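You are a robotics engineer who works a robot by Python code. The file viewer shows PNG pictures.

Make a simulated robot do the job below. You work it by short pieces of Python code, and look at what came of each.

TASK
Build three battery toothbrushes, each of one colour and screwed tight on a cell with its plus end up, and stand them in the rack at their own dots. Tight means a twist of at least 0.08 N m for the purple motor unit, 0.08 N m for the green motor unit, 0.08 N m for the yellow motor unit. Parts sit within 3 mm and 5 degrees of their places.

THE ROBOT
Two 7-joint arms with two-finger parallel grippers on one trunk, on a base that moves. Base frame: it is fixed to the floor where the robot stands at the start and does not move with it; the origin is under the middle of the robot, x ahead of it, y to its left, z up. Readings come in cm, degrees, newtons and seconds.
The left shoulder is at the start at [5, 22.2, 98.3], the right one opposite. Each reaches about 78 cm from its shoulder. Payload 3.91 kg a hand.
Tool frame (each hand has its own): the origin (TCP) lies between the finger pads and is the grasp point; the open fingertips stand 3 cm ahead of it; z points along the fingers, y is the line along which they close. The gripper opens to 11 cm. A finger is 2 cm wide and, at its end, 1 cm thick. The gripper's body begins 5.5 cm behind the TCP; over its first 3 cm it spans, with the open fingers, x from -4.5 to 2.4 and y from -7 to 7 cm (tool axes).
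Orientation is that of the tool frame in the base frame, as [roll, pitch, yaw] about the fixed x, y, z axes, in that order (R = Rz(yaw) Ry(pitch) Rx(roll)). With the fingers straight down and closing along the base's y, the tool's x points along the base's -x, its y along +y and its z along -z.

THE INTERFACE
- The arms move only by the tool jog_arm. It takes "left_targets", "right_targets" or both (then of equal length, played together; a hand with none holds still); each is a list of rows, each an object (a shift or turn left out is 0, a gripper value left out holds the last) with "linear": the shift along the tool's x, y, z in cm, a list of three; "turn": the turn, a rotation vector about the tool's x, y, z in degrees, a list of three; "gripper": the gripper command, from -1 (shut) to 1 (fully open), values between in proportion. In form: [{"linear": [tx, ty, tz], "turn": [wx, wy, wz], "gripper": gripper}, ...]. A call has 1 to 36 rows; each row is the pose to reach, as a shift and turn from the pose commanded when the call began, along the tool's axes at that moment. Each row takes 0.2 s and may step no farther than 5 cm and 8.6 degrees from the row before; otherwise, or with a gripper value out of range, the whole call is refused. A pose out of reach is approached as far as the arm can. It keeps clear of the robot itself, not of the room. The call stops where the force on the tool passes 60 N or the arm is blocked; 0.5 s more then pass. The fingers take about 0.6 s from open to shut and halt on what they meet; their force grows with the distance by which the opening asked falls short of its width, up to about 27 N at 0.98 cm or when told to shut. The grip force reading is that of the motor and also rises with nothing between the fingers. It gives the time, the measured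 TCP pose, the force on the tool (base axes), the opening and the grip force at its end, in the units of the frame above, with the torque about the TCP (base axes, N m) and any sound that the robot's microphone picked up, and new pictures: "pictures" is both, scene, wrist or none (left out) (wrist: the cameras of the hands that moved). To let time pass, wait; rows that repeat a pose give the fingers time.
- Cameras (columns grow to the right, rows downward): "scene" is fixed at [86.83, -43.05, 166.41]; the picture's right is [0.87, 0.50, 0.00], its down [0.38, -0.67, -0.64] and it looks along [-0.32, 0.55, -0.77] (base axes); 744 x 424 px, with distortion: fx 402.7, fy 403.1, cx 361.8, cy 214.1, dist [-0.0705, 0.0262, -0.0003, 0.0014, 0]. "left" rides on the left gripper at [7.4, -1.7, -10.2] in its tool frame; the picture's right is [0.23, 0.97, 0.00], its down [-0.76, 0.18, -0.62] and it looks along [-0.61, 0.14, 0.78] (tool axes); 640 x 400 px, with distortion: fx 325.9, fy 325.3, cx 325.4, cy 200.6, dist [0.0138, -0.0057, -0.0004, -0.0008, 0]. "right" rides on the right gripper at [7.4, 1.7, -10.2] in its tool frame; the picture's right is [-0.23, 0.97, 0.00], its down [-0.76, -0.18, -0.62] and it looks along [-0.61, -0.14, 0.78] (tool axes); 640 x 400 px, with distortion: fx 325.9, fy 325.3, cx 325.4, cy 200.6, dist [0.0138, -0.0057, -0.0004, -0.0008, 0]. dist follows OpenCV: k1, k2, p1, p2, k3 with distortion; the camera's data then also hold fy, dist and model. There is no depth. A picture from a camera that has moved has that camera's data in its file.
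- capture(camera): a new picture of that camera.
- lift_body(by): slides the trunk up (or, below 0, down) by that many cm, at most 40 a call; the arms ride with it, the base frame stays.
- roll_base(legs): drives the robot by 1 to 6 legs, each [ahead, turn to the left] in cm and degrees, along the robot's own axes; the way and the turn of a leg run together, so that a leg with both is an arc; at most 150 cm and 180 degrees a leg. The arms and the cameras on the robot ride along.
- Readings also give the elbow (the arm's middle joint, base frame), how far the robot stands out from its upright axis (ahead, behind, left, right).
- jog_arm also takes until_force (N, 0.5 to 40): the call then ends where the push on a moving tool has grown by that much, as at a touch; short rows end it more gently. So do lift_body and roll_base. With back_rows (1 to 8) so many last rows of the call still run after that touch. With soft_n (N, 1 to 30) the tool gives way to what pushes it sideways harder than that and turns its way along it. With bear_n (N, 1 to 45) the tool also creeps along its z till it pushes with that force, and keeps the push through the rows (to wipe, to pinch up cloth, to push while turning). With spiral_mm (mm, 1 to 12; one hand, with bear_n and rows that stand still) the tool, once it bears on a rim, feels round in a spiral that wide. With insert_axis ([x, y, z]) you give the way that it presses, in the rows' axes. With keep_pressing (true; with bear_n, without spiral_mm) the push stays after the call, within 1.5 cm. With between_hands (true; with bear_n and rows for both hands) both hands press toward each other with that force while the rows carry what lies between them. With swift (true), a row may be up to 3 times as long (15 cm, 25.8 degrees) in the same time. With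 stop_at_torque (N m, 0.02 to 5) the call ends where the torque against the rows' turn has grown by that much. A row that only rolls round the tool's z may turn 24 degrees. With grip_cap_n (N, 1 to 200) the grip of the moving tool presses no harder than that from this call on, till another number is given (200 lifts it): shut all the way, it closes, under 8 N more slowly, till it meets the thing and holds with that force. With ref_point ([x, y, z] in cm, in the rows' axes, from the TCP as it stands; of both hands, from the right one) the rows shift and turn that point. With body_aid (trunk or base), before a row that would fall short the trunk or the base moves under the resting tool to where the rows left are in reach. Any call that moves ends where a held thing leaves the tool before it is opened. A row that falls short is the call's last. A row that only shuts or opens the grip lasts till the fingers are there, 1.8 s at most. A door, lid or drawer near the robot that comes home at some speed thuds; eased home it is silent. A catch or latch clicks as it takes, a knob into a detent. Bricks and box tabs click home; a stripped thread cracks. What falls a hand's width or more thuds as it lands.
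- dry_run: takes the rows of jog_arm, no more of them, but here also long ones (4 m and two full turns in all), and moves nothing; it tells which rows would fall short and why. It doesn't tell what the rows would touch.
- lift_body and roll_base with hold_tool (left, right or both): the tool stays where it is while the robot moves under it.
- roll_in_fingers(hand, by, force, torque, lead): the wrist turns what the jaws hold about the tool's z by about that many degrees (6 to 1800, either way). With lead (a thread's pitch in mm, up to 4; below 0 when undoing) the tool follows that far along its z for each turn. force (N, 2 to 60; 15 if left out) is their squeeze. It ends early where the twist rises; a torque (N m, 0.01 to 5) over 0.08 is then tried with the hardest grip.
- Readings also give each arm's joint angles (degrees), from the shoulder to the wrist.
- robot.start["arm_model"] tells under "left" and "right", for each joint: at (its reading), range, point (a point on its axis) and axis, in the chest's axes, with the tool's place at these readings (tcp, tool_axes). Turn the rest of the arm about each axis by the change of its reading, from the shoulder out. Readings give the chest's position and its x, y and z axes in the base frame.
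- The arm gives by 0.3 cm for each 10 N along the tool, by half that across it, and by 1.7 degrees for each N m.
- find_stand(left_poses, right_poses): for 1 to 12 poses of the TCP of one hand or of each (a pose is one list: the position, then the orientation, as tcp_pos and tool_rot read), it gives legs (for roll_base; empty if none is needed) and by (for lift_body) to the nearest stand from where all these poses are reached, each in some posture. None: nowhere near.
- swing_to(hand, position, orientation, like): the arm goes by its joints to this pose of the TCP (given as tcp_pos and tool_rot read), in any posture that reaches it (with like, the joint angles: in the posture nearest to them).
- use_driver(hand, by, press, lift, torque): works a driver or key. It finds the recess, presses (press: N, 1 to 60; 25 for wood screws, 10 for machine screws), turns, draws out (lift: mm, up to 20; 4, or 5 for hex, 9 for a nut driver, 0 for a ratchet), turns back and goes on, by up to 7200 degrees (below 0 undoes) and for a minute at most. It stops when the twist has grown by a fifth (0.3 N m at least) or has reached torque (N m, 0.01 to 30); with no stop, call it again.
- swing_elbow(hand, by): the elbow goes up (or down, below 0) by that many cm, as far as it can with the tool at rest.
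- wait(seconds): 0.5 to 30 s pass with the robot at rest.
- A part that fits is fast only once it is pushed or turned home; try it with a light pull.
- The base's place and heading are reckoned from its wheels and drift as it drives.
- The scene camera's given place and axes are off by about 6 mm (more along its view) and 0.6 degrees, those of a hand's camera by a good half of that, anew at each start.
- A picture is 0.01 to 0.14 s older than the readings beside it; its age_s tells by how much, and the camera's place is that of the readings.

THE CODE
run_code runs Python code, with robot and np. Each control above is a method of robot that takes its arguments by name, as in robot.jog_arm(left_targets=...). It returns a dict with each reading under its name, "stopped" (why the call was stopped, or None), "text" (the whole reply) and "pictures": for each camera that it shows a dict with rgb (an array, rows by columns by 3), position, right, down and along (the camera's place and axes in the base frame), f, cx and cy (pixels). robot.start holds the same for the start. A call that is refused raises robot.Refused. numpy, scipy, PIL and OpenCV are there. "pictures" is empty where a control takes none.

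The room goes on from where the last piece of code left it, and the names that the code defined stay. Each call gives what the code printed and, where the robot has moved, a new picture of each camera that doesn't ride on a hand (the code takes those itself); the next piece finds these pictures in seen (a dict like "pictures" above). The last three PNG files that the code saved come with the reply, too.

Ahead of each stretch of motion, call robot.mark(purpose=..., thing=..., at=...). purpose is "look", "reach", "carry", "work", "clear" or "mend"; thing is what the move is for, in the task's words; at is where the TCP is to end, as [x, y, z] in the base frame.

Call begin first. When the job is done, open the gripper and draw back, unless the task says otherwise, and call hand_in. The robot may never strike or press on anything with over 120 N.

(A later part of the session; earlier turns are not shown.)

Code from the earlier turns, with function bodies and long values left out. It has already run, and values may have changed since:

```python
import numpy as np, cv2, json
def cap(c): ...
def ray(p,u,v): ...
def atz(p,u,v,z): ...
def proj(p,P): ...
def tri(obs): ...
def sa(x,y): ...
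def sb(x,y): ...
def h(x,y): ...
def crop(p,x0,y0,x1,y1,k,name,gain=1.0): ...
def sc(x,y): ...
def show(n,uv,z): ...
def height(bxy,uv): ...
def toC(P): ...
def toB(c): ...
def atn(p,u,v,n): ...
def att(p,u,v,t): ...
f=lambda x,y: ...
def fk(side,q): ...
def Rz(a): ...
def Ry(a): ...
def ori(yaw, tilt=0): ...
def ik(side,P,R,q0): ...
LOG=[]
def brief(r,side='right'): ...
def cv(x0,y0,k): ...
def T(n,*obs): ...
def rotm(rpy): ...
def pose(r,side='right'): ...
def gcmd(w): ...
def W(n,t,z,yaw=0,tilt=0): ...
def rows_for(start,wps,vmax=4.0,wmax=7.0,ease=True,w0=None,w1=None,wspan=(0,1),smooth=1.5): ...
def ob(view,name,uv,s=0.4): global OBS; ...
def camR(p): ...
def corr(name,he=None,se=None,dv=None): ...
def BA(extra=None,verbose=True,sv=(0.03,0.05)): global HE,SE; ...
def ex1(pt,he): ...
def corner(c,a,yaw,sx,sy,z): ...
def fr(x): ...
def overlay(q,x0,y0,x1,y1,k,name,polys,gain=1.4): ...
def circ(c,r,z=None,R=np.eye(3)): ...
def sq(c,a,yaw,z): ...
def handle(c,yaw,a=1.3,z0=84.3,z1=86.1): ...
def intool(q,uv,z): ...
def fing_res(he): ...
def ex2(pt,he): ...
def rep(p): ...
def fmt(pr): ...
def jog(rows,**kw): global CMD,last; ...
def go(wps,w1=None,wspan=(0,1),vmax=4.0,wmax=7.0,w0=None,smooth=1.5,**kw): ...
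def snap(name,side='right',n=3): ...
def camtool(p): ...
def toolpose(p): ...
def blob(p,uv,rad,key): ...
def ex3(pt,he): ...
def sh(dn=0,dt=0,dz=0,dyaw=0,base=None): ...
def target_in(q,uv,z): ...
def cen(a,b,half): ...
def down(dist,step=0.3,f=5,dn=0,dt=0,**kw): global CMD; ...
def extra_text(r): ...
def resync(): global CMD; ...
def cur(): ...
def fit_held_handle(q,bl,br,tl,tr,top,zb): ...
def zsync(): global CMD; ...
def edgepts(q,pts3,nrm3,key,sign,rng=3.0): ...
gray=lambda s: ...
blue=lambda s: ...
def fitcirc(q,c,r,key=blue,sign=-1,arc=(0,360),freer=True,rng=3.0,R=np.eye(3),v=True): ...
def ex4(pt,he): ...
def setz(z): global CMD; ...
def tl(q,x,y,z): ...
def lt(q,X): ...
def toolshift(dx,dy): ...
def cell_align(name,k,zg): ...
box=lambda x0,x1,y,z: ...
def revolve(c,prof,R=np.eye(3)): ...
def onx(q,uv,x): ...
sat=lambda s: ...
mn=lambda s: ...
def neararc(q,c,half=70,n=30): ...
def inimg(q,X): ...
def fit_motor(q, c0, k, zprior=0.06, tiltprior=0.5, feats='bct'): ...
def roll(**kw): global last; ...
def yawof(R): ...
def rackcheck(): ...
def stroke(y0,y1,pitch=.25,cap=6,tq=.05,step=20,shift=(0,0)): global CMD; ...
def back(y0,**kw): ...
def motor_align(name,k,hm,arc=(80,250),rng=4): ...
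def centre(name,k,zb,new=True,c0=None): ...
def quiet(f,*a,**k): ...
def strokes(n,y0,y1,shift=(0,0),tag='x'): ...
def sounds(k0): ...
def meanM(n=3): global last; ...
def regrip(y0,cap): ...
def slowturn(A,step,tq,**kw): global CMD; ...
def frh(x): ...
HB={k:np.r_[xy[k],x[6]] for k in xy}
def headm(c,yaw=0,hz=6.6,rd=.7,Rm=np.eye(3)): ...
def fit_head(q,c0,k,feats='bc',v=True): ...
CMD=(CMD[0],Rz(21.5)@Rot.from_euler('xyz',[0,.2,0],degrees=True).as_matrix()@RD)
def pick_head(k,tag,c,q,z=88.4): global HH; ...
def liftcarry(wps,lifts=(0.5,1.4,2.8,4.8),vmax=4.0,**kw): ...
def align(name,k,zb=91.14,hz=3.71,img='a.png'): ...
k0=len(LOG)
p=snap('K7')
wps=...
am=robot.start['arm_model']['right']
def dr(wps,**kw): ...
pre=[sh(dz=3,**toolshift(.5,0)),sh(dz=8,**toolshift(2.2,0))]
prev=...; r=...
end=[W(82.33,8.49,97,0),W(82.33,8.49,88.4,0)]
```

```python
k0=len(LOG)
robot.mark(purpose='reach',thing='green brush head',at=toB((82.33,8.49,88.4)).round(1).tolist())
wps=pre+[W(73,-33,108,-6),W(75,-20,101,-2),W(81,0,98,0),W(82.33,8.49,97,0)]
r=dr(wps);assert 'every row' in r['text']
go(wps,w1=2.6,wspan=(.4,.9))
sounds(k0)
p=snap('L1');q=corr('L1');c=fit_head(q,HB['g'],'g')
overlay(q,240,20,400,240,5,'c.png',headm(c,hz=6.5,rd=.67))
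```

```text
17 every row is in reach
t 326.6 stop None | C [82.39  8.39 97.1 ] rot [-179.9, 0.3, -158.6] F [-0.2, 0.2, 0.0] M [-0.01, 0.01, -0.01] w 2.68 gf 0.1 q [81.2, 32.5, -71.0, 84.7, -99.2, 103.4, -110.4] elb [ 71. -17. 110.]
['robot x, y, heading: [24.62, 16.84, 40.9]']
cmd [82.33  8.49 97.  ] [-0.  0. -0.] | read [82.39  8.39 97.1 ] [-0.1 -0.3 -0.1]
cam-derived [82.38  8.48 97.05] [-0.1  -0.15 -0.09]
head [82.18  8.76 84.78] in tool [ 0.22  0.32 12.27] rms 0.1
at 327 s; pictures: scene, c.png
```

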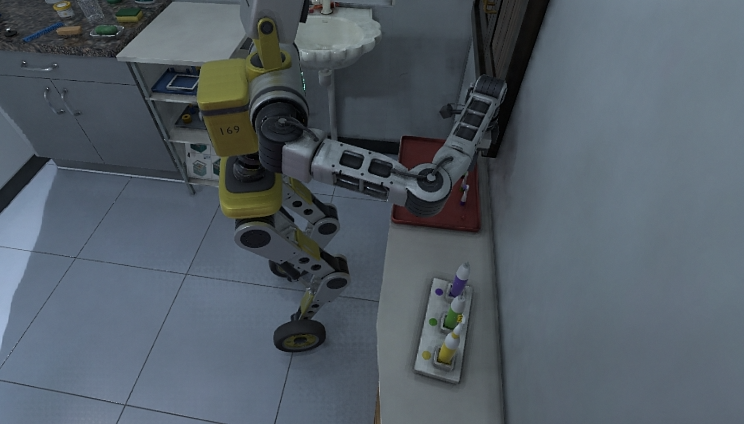

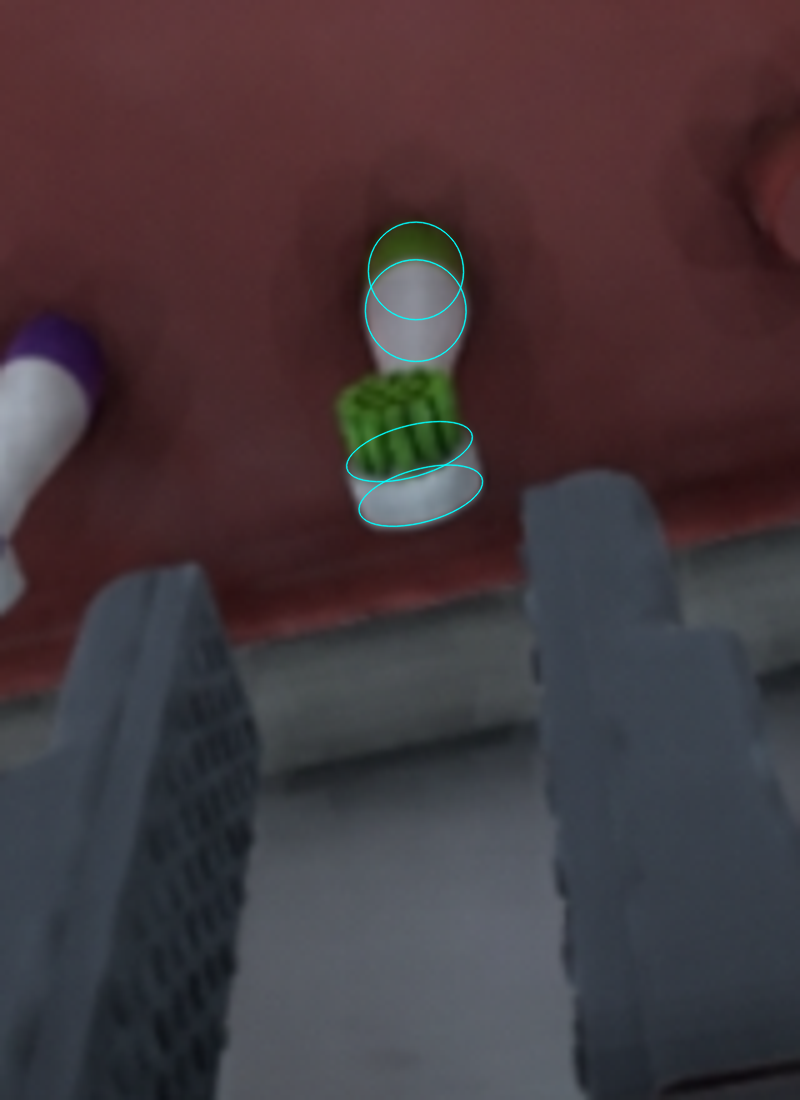

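```python
HB['g']=c.copy();k0=len(LOG)
pick_head('g','L2',c,q);sounds(k0)
```

```text
t 328.2 stop None | C [82.3   8.81 88.25] rot [180.0, 0.3, -158.6] F [0.2, 1.0, 0.0] M [-0.02, -0.02, -0.01] w 2.68 gf 0.1 q [73.0, 32.2, -75.2, 83.5, -105.1, 93.7, -111.4] elb [ 70. -17. 106.]
['robot x, y, heading: [24.62, 16.84, 40.9]']
cmd [82.24  8.74 88.4 ] [-0.  0. -0.] | read [82.3   8.81 88.25] [ 0.  -0.3 -0.1]
cam-derived [82.42  8.88 88.24] [-0.01 -0.23 -0.02]
head [82.2   8.68 84.78] in tool [ 0.12 -0.12  3.53] rms 0.08
t 328.8 stop None | C [82.39  8.86 88.39] rot [180.0, 0.3, -158.6] F [0.2, -0.7, -0.3] M [0.01, -0.01, 0.01] w 1.24 gf 27.1 q [73.1, 32.2, -75.1, 83.5, -105.1, 93.8, -111.4] elb [ 70. -17. 106.]
['right_mean force: [-0.14, -0.05, -0.17]', 'robot x, y, heading: [24.62, 16.84, 40.9]']
cmd [82.24  8.74 88.4 ] [-0.  0. -0.] | read [82.39  8.86 88.39] [ 0.  -0.3 -0.1]
cam-derived [82.37  8.93 88.47] [-0.06 -0.17 -0.1 ]
at 329 s; pictures: scene, c.png, b.png
```

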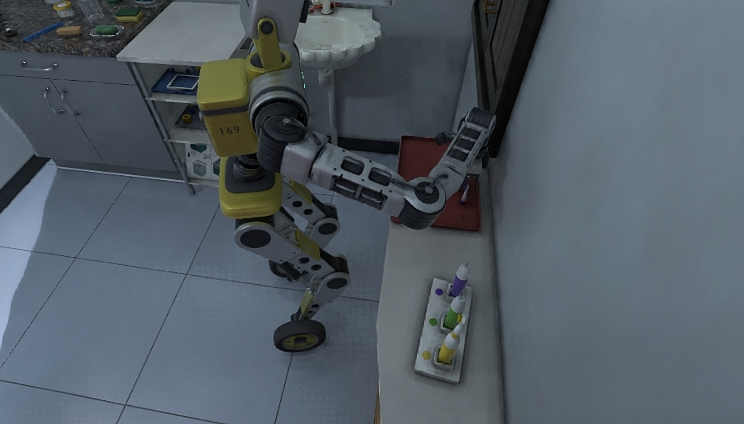

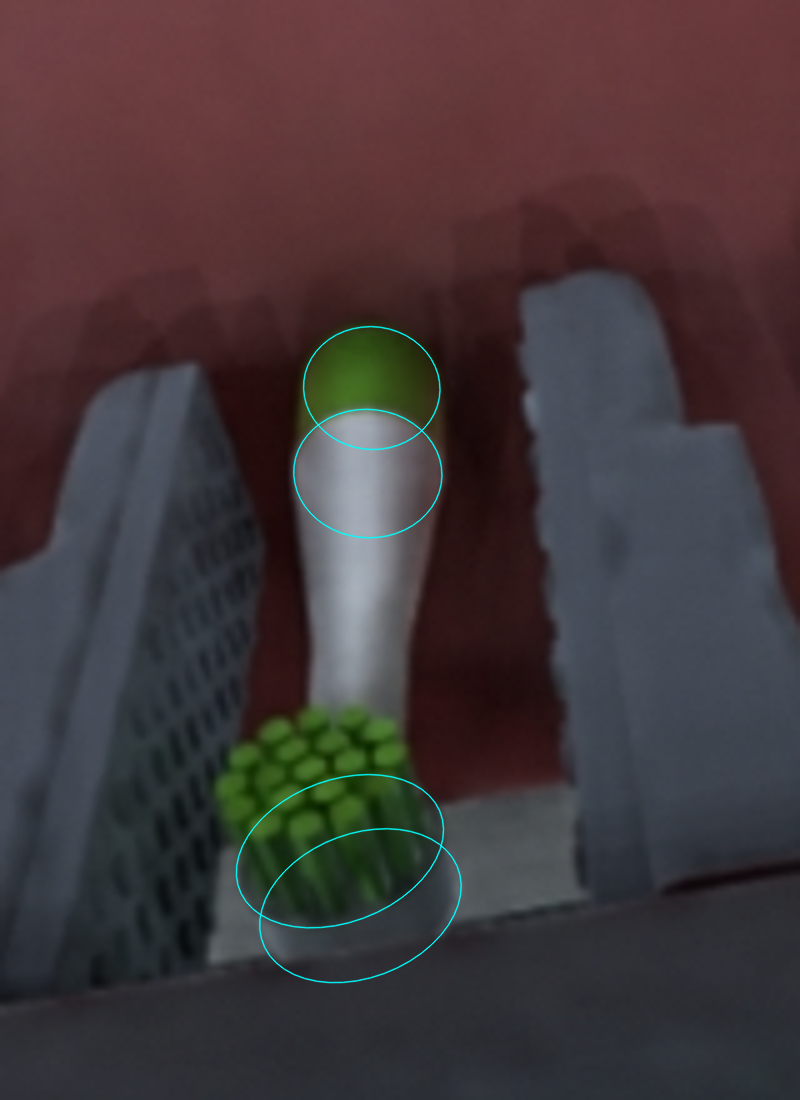

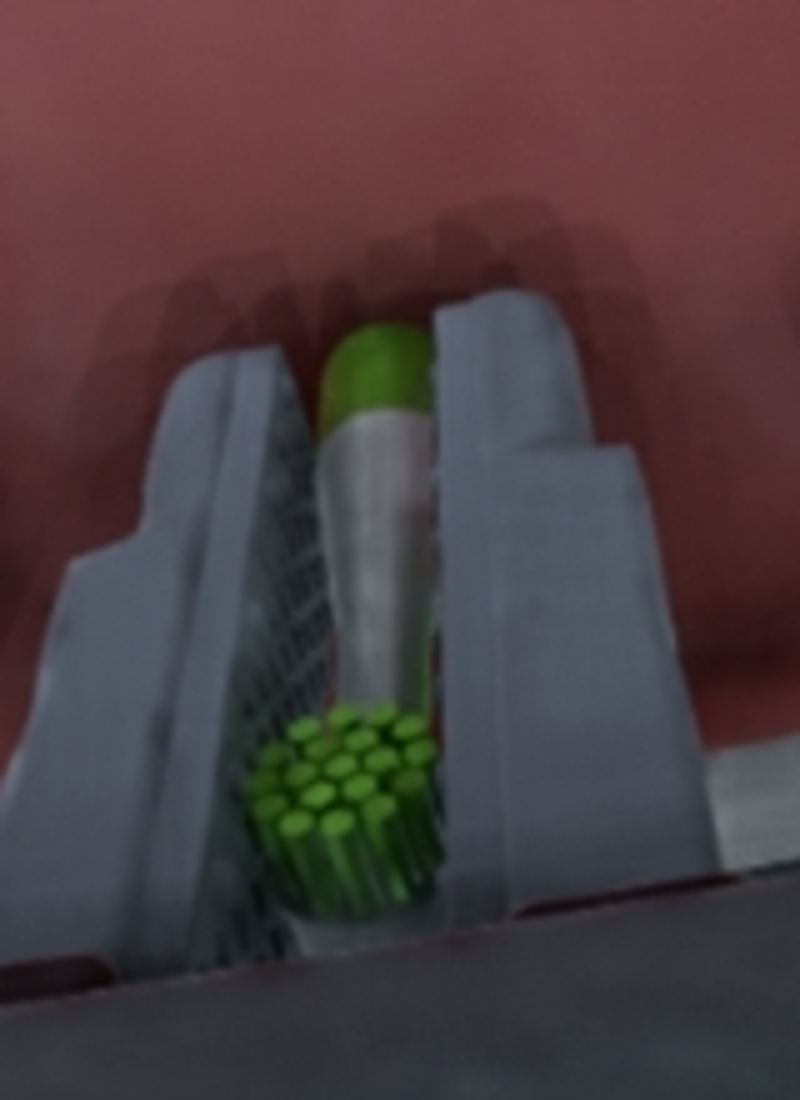

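```python
k0=len(LOG)
wps=[W(82.24,8.74,98,0),W(79.5,-3,104,-2),W(78,-20,107,-5),W(79.42,-32.78,106,-8)]
r=dr([W(82.24,8.74,93,0)]+wps+[W(79.42,-32.78,101.7,-8)]);assert 'every row' in r['text']
robot.mark(purpose='carry',thing='green brush head',at=toB((79.42,-32.78,102.4)).round(1).tolist())
liftcarry(wps);sounds(k0)
snap('L3');q,mb,Rm,hc=align('L3','g',hz=3.63)
```

```text
16 every row is in reach
t 333.4 stop None | C [ 79.22 -32.89 106.27] rot [180.0, 0.2, -166.8] F [-0.4, 0.5, 0.0] M [0.0, -0.01, 0.0] w 1.24 gf 26.7 q [95.3, 89.1, -71.8, 88.8, -90.5, 113.3, -152.6] elb [ 54. -40. 114.]
['robot x, y, heading: [24.62, 16.84, 40.9]']
cmd [ 79.42 -32.78 106.  ] [ 0.  0. -8.] | read [ 79.22 -32.89 106.27] [ 0.  -0.2 -8.3]
cam-derived [ 79.18 -32.76 106.1 ] [ 0.03 -0.01 -8.21]
motor fit shift [ 0.05 -0.06  0.  ] lean [0.03 0.19] rms 0.11
motor bottom [ 79.34 -32.84  91.14] top [ 79.37 -32.85  98.66] top in tool [-0.07 -0.04  7.45]
head [ 79.26 -32.75 102.48] in tool [0.04 0.05 3.63] rms 0.13
at 333 s; pictures: scene, a.png, b.png
```

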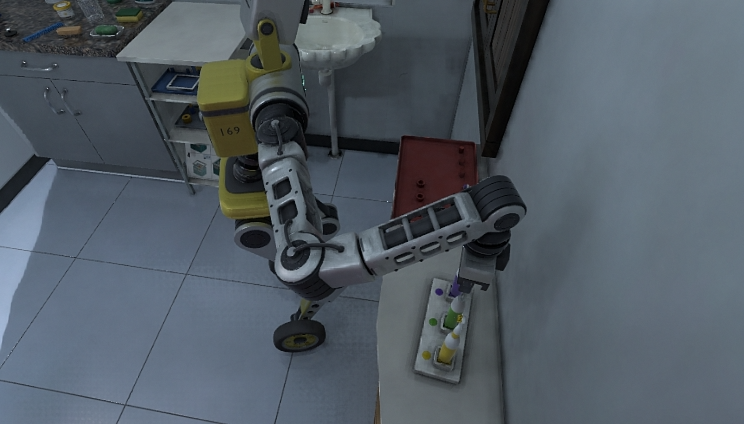

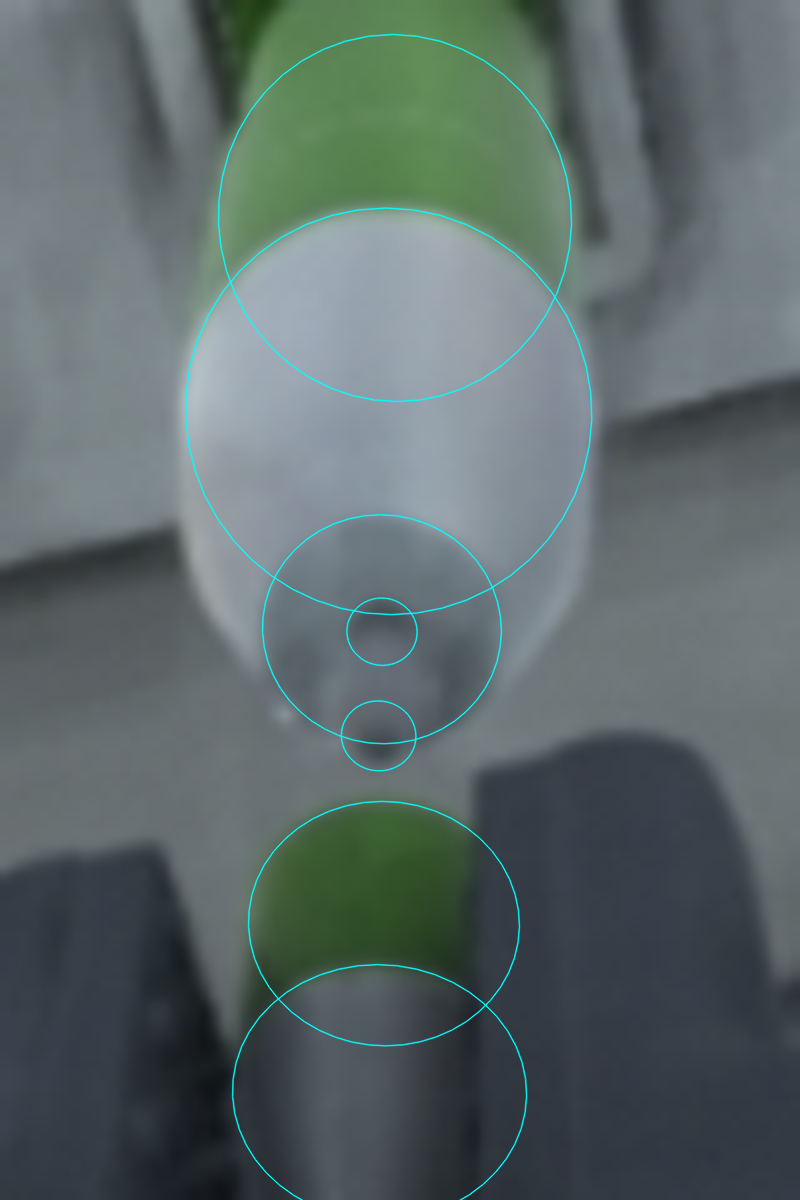

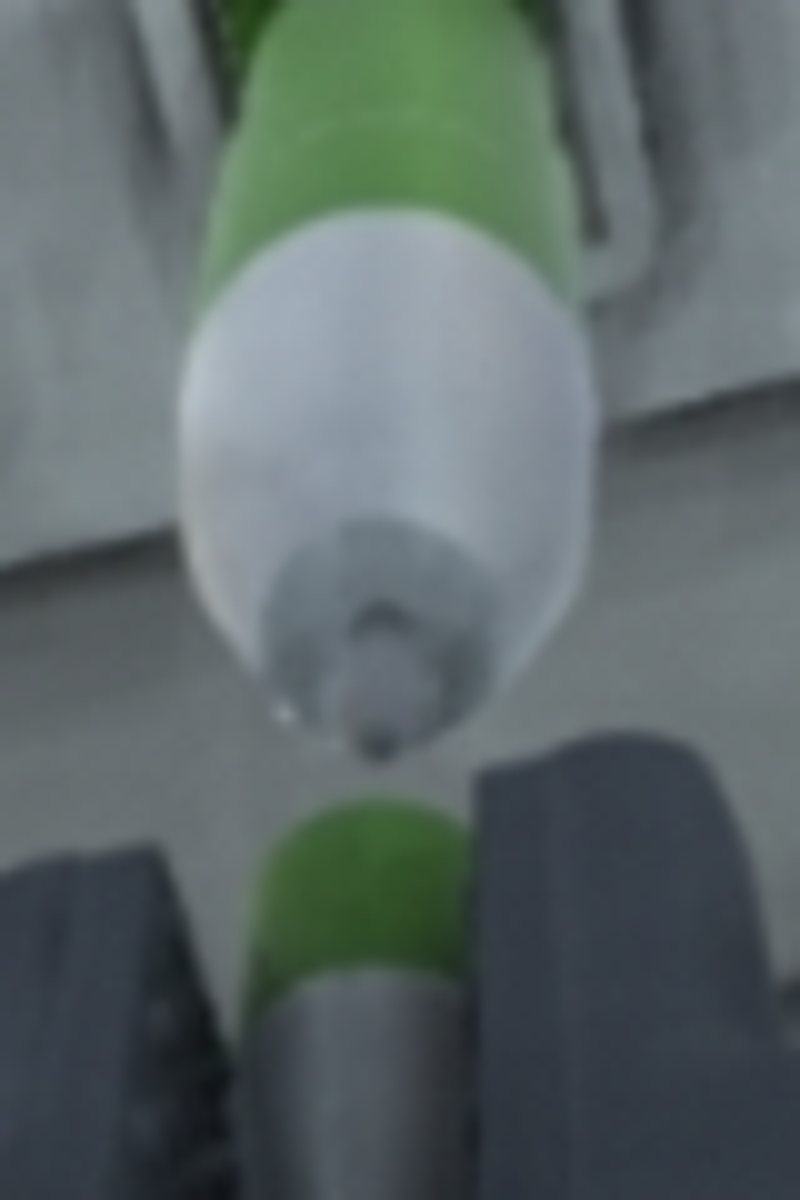

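```python
k0=len(LOG)
go([sh(dn=-.04,dt=-.10,dz=-1.9)],vmax=.8)
snap('L4');q,mb,Rm,hc=align('L4','g',hz=3.63)
```

```text
t 334.7 stop None | C [ 79.23 -32.86 104.36] rot [180.0, 0.1, -166.8] F [0.4, -0.1, -0.5] M [0.0, 0.02, 0.02] w 1.24 gf 27.1 q [93.0, 90.5, -73.3, 89.9, -90.1, 109.6, -152.7] elb [ 53. -40. 113.]
['robot x, y, heading: [24.62, 16.84, 40.9]']
cmd [ 79.38 -32.88 104.1 ] [ 0.  0. -8.] | read [ 79.23 -32.86 104.36] [ 0.  -0.1 -8.3]
cam-derived [ 79.22 -32.97 104.25] [-0.12 -0.12 -8.3 ]
motor fit shift [ 0.11 -0.01  0.01] lean [-0.01  0.18] rms 0.11
motor bottom [ 79.25 -32.8   91.15] top [ 79.27 -32.8   98.67] top in tool [0.03 0.1  5.56]
head [ 79.26 -32.85 100.59] in tool [0.04 0.05 3.63] rms 0.14
at 335 s; pictures: scene, a.png, b.png
```

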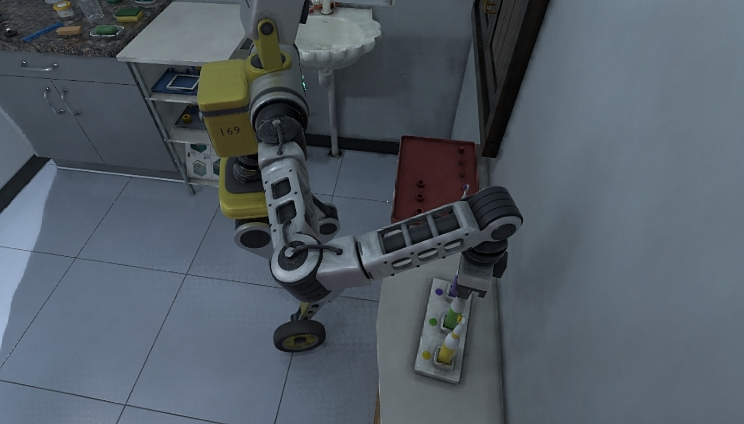

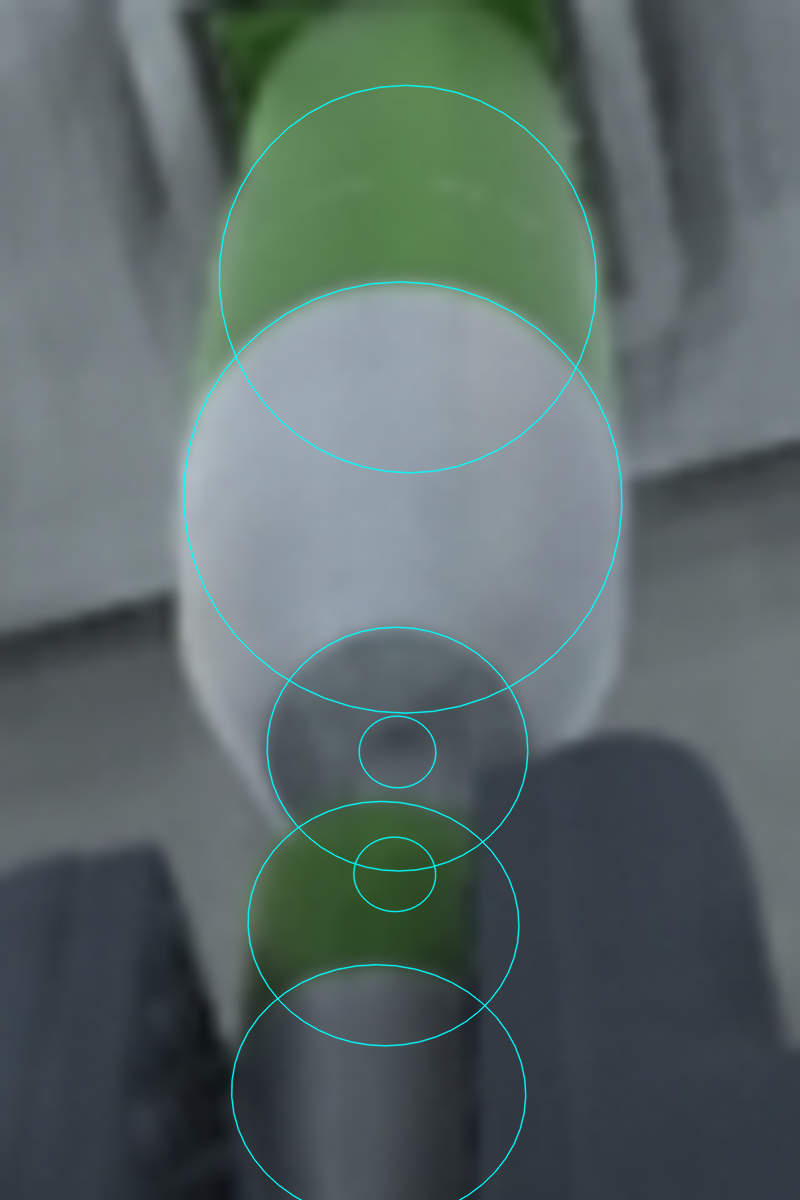

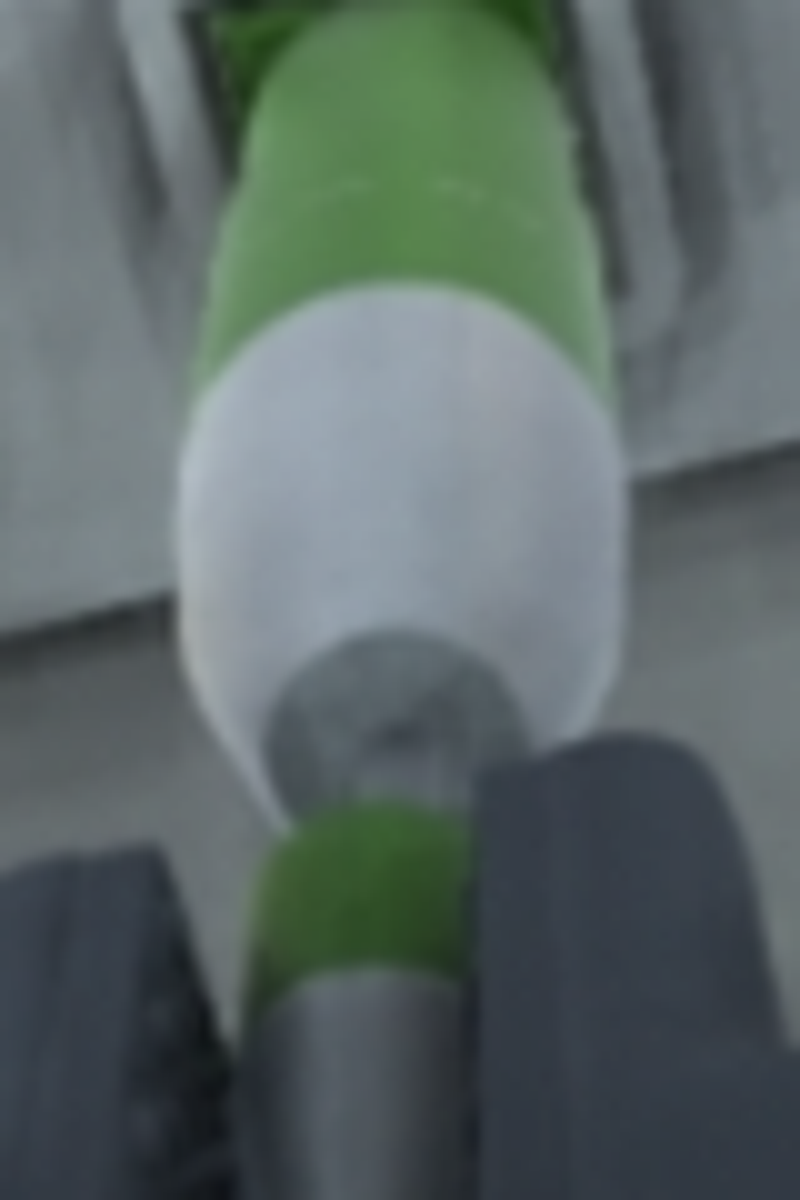

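```python
k0=len(LOG)
r=down(2.55,step=.2,f=13,**toolshift(0,.04));sounds(k0)
p=snap('L5');crop(p,270,30,370,170,8,'b.png',1.4)
```

```text
t 338.2 stop stopped in row 14 (right hand): the force on the tool changed by as much as was asked; the commanded pose now lies on the row's line, as far along as the tool got | C [ 79.27 -32.95 102.2 ] rot [180.0, 0.2, -166.8] F [-0.2, 0.5, 3.4] M [-0.01, -0.02, 0.01] w 1.24 gf 26.5 q [90.5, 91.5, -74.6, 91.0, -89.8, 105.7, -152.6] elb [ 52. -40. 114.]
['robot x, y, heading: [24.62, 16.84, 40.9]', 'heard: snap']
cmd [ 79.39 -32.84 101.55] [ 0.  0. -8.] | read [ 79.27 -32.95 102.2 ] [ 0.  -0.2 -8.3]
cmd reset [ 79.39 -32.84 101.94] [ 0.  0. -8.]
cam-derived [ 79.3  -32.81 102.32] [-0.02 -0.19 -8.28]
at 338 s; pictures: scene, b.png
```

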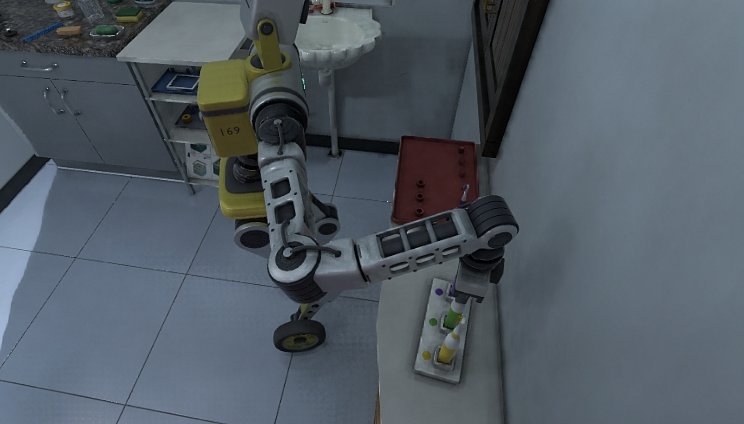

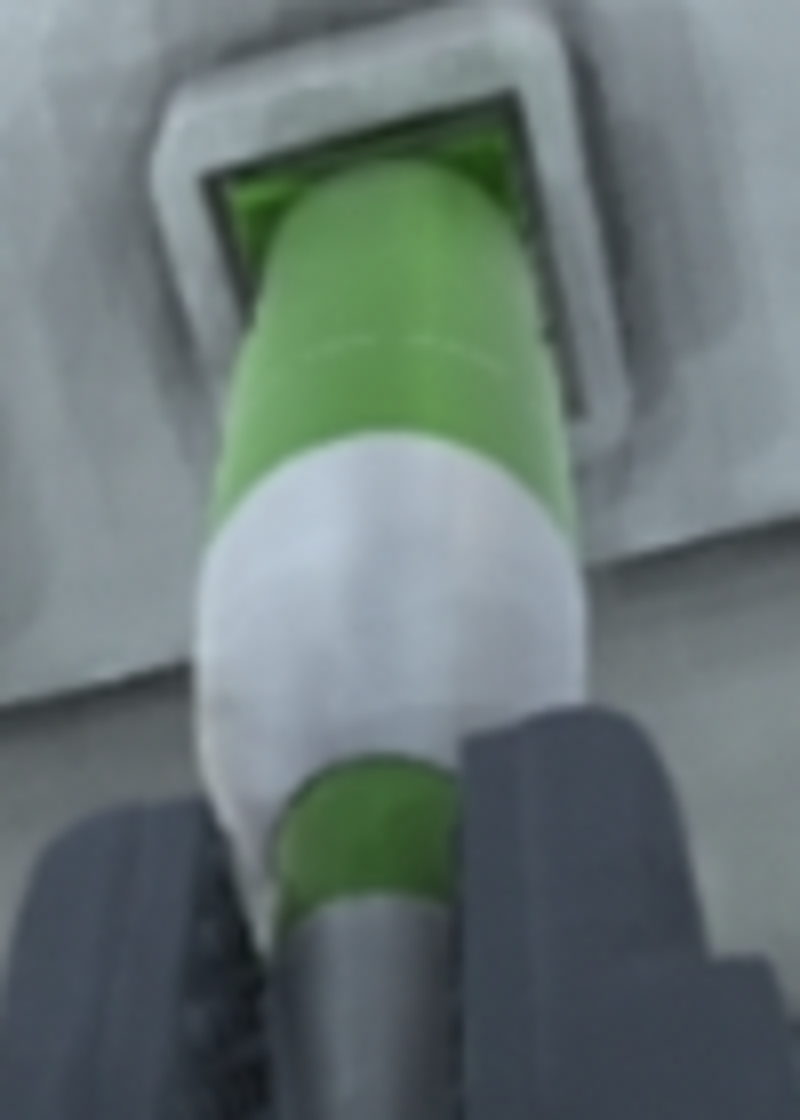

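```python
k0=len(LOG)
cp=fit_head(corr('L1'),HB['p'],'p');cp2=fit_head(corr('L2a'),HB['p'],'p')
robot.mark(purpose='clear',thing='green toothbrush',at=toB((77.2,-32.5,110)).round(1).tolist())
pre=[sh(dz=3,**toolshift(.5,0)),sh(dz=8.2,**toolshift(2.2,0))]
tp=toC((cp+cp2)/2)
wps=pre+[W(74,-26,108,-6),W(76,-15,101,-2),W(81,-3,98,0),W(tp[0]+.08,tp[1]-.05,97,0)]
r=dr(wps+[W(tp[0]+.08,tp[1]-.05,88.4,0)]);assert 'every row' in r['text']
jog([{'gripper':gcmd(3.2)}])
p=snap('L6');crop(p,250,30,390,270,4,'a.png',1.4)
robot.mark(purpose='reach',thing='purple brush head',at=toB((tp[0],tp[1],88.4)).round(1).tolist())
go(wps,w1=2.6,wspan=(.4,.9));sounds(k0)
p=snap('M1');q=corr('M1');c=fit_head(q,HB['p'],'p')
overlay(q,240,20,400,240,5,'c.png',headm(c,hz=6.5,rd=.67))
```

```text
head [82.23  3.6  84.78] in tool [ 0.17 -4.84 12.28] rms 0.1
head [82.26  3.51 84.78] in tool [ 0.06 -5.3   3.53] rms 0.13
16 right hand would fall short: row 16 (row 16: joint 1, 2 at its end (1 is at the shoulder); short by 0.7 cm and 0.0 degrees; another posture of the arm reaches the last pose; with body_aid the robot looks for a place from which the rows are in reach)
Traceback (most recent call last):
  File "code108", line 7, in <module>
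    r=dr(wps+[W(tp[0]+.08,tp[1]-.05,88.4,0)]);assert 'every row' in r['text']
                                                     ^^^^^^^^^^^^^^^^^^^^^^^^
AssertionError
at 338 s; pictures: scene
```

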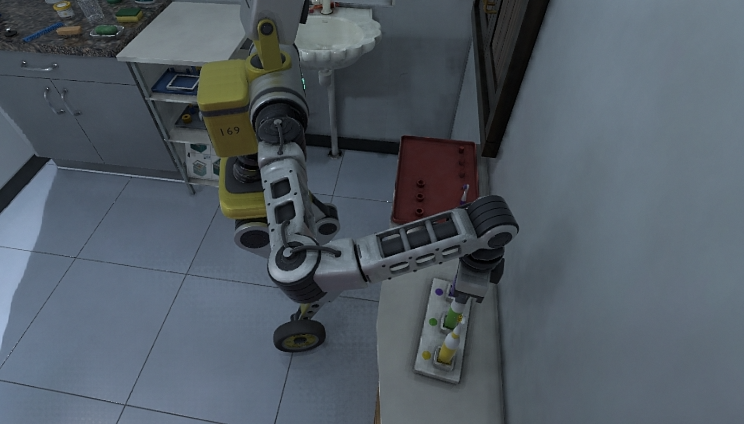

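```python
end=[W(tp[0]+.08,tp[1]-.05,97,0)];fin=[W(tp[0]+.08,tp[1]-.05,88.4,0)]
cands=[[sh(dz=1.2,**toolshift(2.5,0)),sh(dz=2.2,**toolshift(5.5,0)),W(74.5,-20,102,-3),W(80.5,-3,98,0)],
       [sh(dz=1.2,**toolshift(2.5,0)),sh(dz=2.2,**toolshift(5.5,0)),W(73,-20,100,-3),W(80,-3,97.5,0)],
       [sh(dz=2,**toolshift(2.5,0)),sh(dz=3,**toolshift(5,0)),W(76,-20,103,-3),W(81,-3,98,0)]]
for cnd in cands:
    dr(cnd+end);dr(cnd+end+fin)
```

```text
13 every row is in reach
15 every row is in reach
13 every row is in reach
15 every row is in reach
13 every row is in reach
15 every row is in reach
at 338 s; pictures: scene
```

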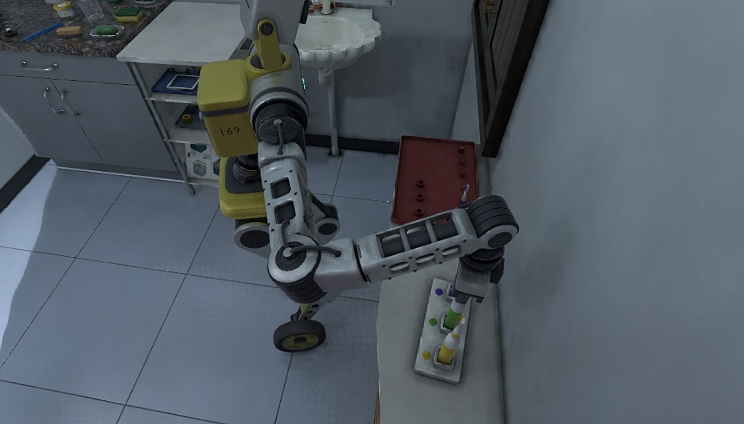

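```python
wps=cands[0]+end
rows=rows_for(CMD,wps,smooth=1.2);print([r['linear'] for r in rows[:5]])
assert all(abs(r['linear'][1])<.3 for r in rows if r['linear'][0]<2.6 and abs(r['linear'][1])<5)
r=dr(wps,smooth=1.2);assert 'every row' in r['text']
k0=len(LOG)
robot.mark(purpose='clear',thing='green toothbrush',at=toB((74,-32,104)).round(1).tolist())
jog([{'gripper':gcmd(3.2)}])
p=snap('L6');crop(p,250,30,390,270,4,'a.png',1.4)
robot.mark(purpose='reach',thing='purple brush head',at=toB((tp[0],tp[1],88.4)).round(1).tolist())
go(wps,w1=2.6,wspan=(.4,.9),smooth=1.2);sounds(k0)
p=snap('M1');q=corr('M1');c=fit_head(q,HB['p'],'p')
overlay(q,240,20,400,240,5,'c.png',headm(c,hz=6.5,rd=.67))
```

```text
[[1.8645, -0.0, -0.8569], [4.8451, 0.5895, -1.8585], [5.8288, 3.5168, -1.5747], [6.171, 7.178, -0.9237], [6.4575, 10.8346, -0.2644]]
13 every row is in reach
t 338.8 stop None | C [ 79.27 -32.83 102.3 ] rot [180.0, 0.2, -166.8] F [-0.8, 0.1, 0.5] M [0.0, 0.01, -0.01] w 3.22 gf 0.0 q [90.4, 91.6, -74.7, 91.2, -89.8, 105.5, -152.5] elb [ 53. -40. 114.]
['right_mean force: [-0.08, 0.23, 1.02]', 'robot x, y, heading: [24.62, 16.84, 40.9]']
cmd [ 79.39 -32.84 101.94] [ 0.  0. -8.] | read [ 79.27 -32.83 102.3 ] [ 0.  -0.2 -8.3]
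cam-derived [ 79.32 -32.81 102.18] [-0.01 -0.16 -8.33]
t 341.9 stop None | C [82.35  3.36 97.37] rot [-179.7, -0.1, -158.6] F [0.9, -0.6, 0.6] M [-0.01, 0.03, 0.0] w 2.66 gf 0.0 q [87.0, 42.2, -79.3, 90.4, -92.3, 99.0, -112.3] elb [ 69. -22. 112.]
['robot x, y, heading: [24.62, 16.84, 40.9]']
cmd [82.32  3.5  97.  ] [-0.  0. -0.] | read [82.35  3.36 97.37] [-0.3  0.1 -0.1]
cam-derived [82.46  3.59 97.24] [-0.28  0.06 -0.17]
head [82.32  3.72 84.78] in tool [ 0.04  0.28 12.41] rms 0.09
at 342 s; pictures: scene, a.png, c.png
```

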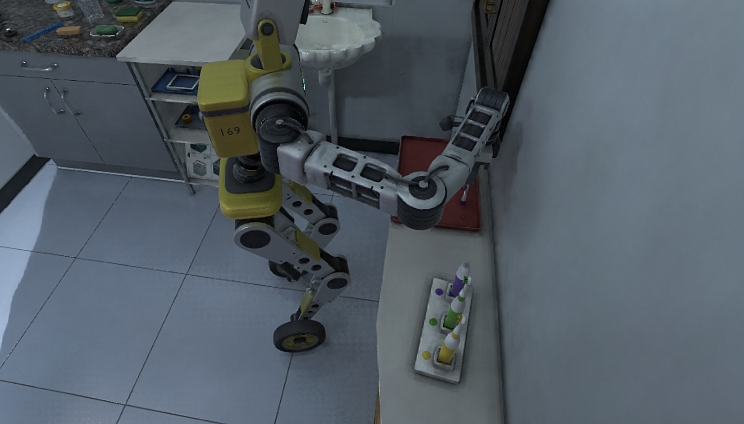

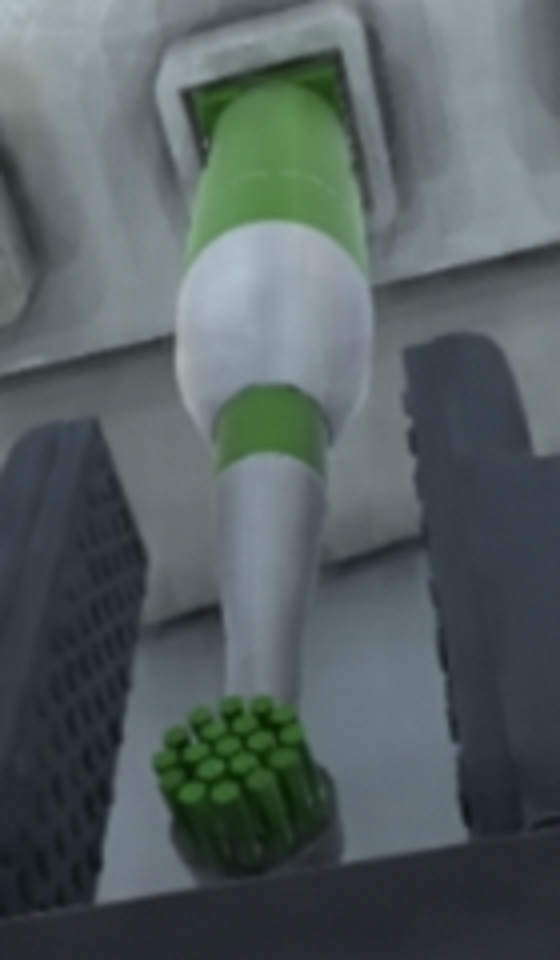

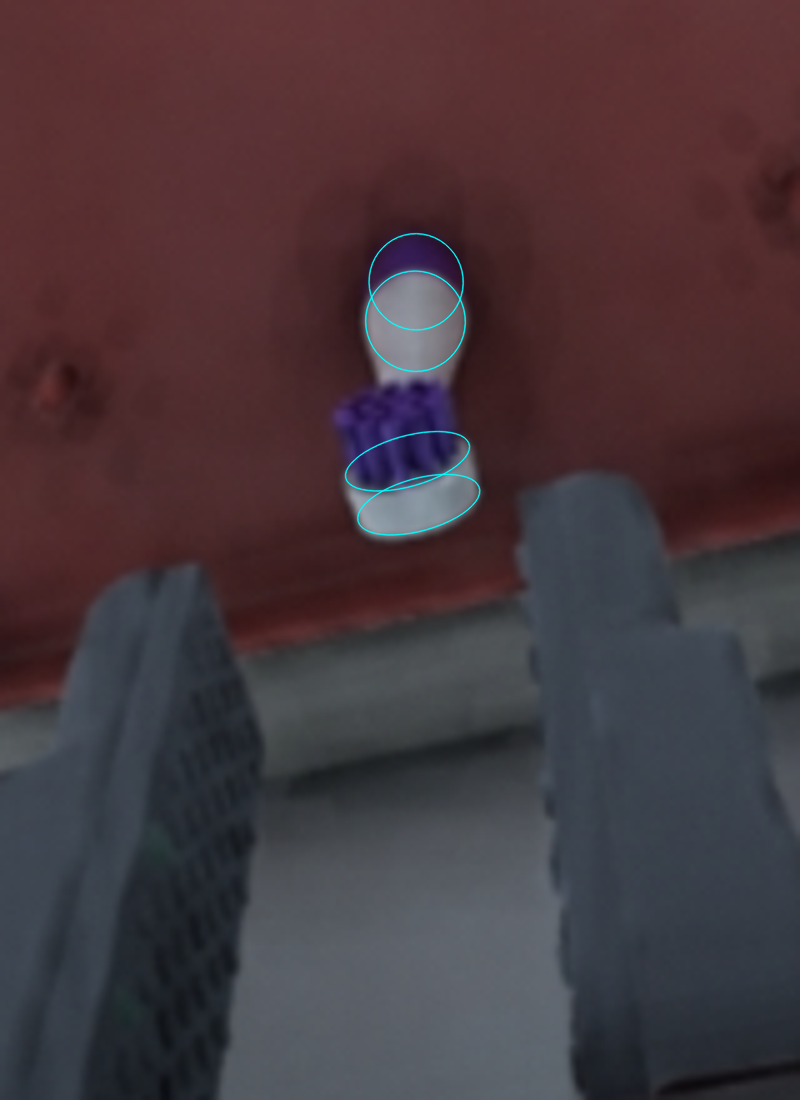

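```python
k0=len(LOG)
c2=c+toB((-.04,-.14,0));HB['p']=c2.copy()
pick_head('p','M2',c2,q);sounds(k0)
```

```text
t 343.4 stop None | C [82.34  3.5  88.68] rot [-179.7, -0.1, -158.6] F [-0.4, 0.2, 0.4] M [0.02, -0.03, -0.01] w 2.66 gf 0.2 q [79.9, 42.3, -84.8, 89.8, -97.6, 88.6, -112.9] elb [ 69. -22. 109.]
['robot x, y, heading: [24.62, 16.84, 40.9]']
cmd [82.33  3.54 88.4 ] [-0.  0. -0.] | read [82.34  3.5  88.68] [-0.3  0.1 -0.1]
cam-derived [82.29  3.56 88.61] [-0.41  0.06 -0.24]
head [82.07  3.74 84.78] in tool [0.25 0.22 3.77] rms 0.1
t 344.0 stop None | C [82.35  3.5  88.69] rot [-179.7, -0.1, -158.6] F [0.6, -0.9, -0.4] M [-0.05, -0.03, 0.01] w 1.23 gf 26.9 q [79.9, 42.3, -84.8, 89.8, -97.6, 88.6, -112.9] elb [ 69. -22. 109.]
['right_mean force: [-0.07, -0.24, -0.14]', 'robot x, y, heading: [24.62, 16.84, 40.9]']
cmd [82.33  3.54 88.4 ] [-0.  0. -0.] | read [82.35  3.5  88.69] [-0.3  0.1 -0.1]
cam-derived [82.3   3.55 88.62] [-0.4   0.03 -0.25]
at 344 s; pictures: scene, c.png, b.png
```

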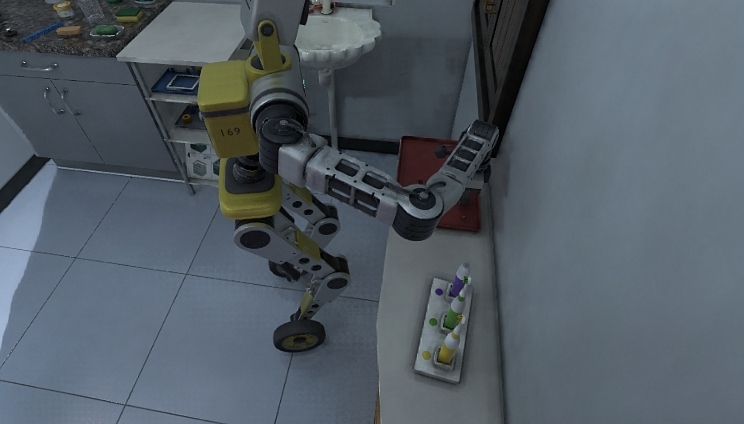

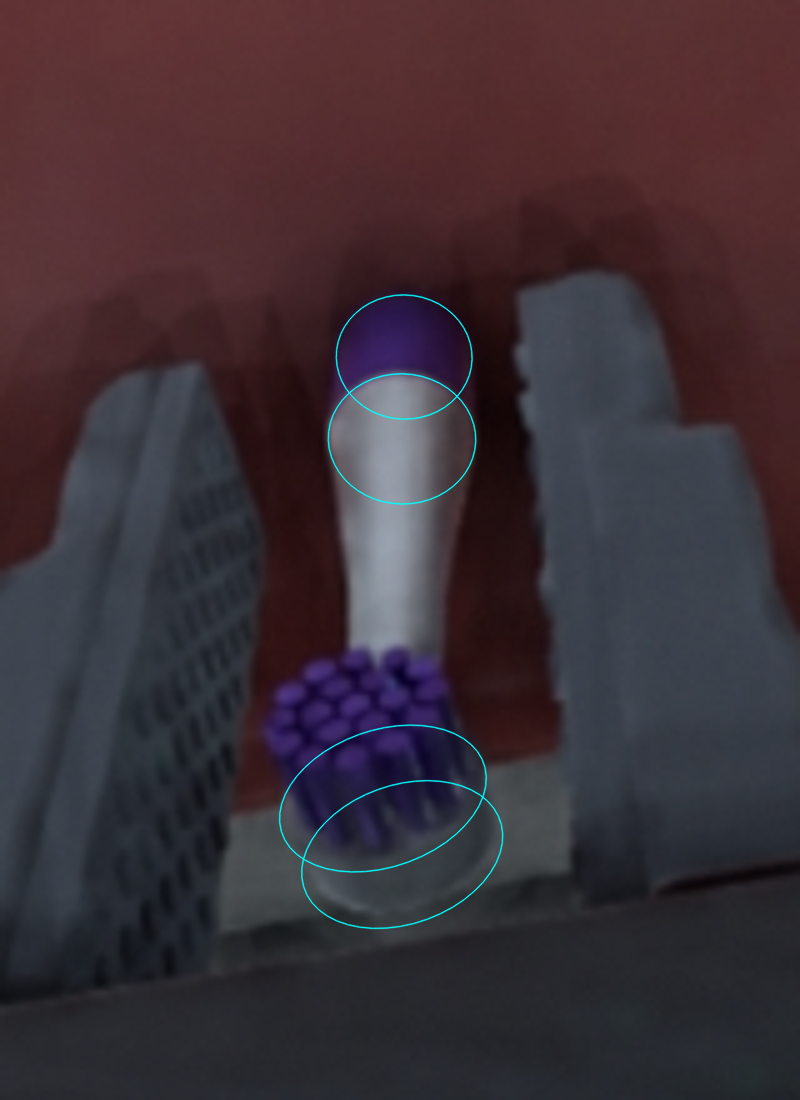

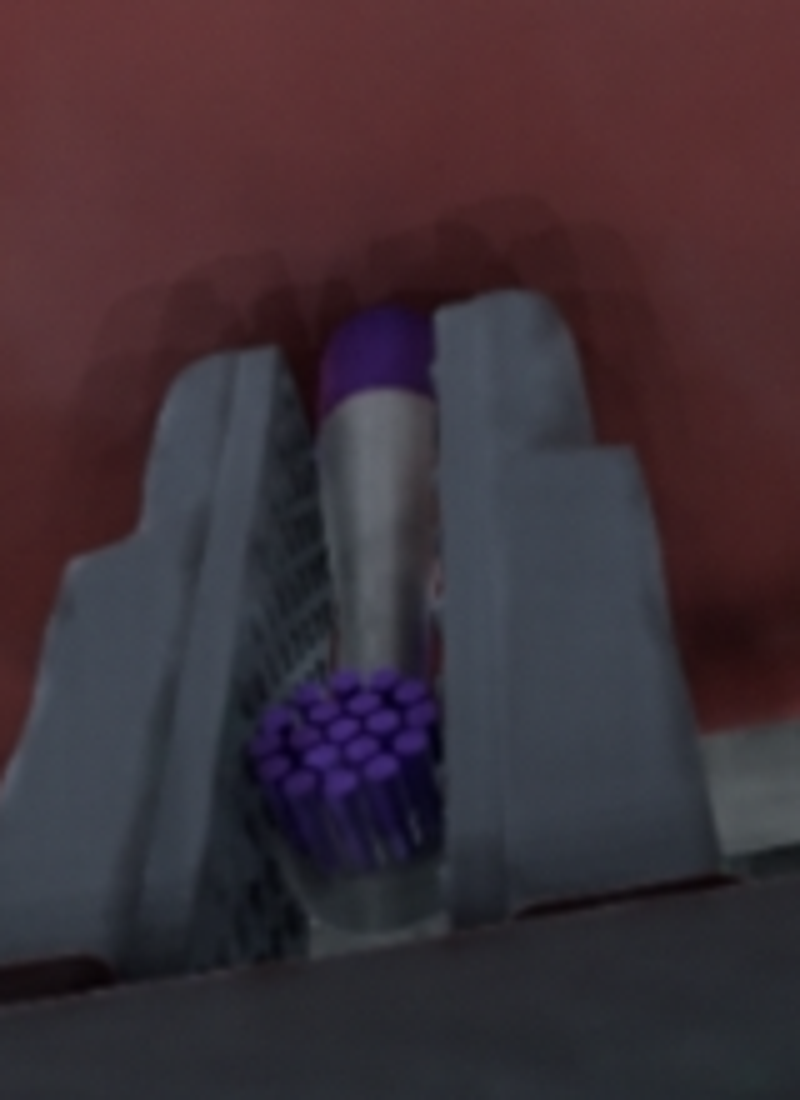

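```python
k0=len(LOG)
wps=[W(82.33,3.54,96.5,0),W(81,-8,104.5,-3),W(80.4,-18,106.3,-6),W(80.48,-25.36,105.8,-8)]
r=dr([W(82.33,3.54,93,0)]+wps+[W(80.48,-25.36,101.7,-8)]);assert 'every row' in r['text']
robot.mark(purpose='carry',thing='purple brush head',at=toB((80.48,-25.36,102.5)).round(1).tolist())
liftcarry(wps);sounds(k0)
snap('M3');q,mb,Rm,hc=align('M3','p',hz=3.8)
```

```text
13 every row is in reach
t 347.4 stop None | C [ 80.35 -25.51 106.28] rot [-179.8, 0.0, -166.4] F [-0.2, -0.2, 0.0] M [-0.02, 0.0, -0.04] w 1.22 gf 26.9 q [94.5, 82.0, -72.0, 93.9, -87.9, 112.5, -140.2] elb [ 57. -38. 114.]
['robot x, y, heading: [24.62, 16.84, 40.9]']
cmd [ 80.48 -25.36 105.8 ] [ 0.  0. -8.] | read [ 80.35 -25.51 106.28] [-0.2  0.  -7.9]
cam-derived [ 80.34 -25.56 106.09] [-0.38  0.11 -7.94]
motor fit shift [-0.   -0.11  0.  ] lean [-0.01  0.12] rms 0.09
motor bottom [ 80.28 -25.3   91.14] top [ 80.3  -25.31  98.66] top in tool [0.11 0.18 7.37]
head [ 80.28 -25.39 102.23] in tool [0.13 0.07 3.8 ] rms 0.17
at 347 s; pictures: scene, a.png, b.png
```

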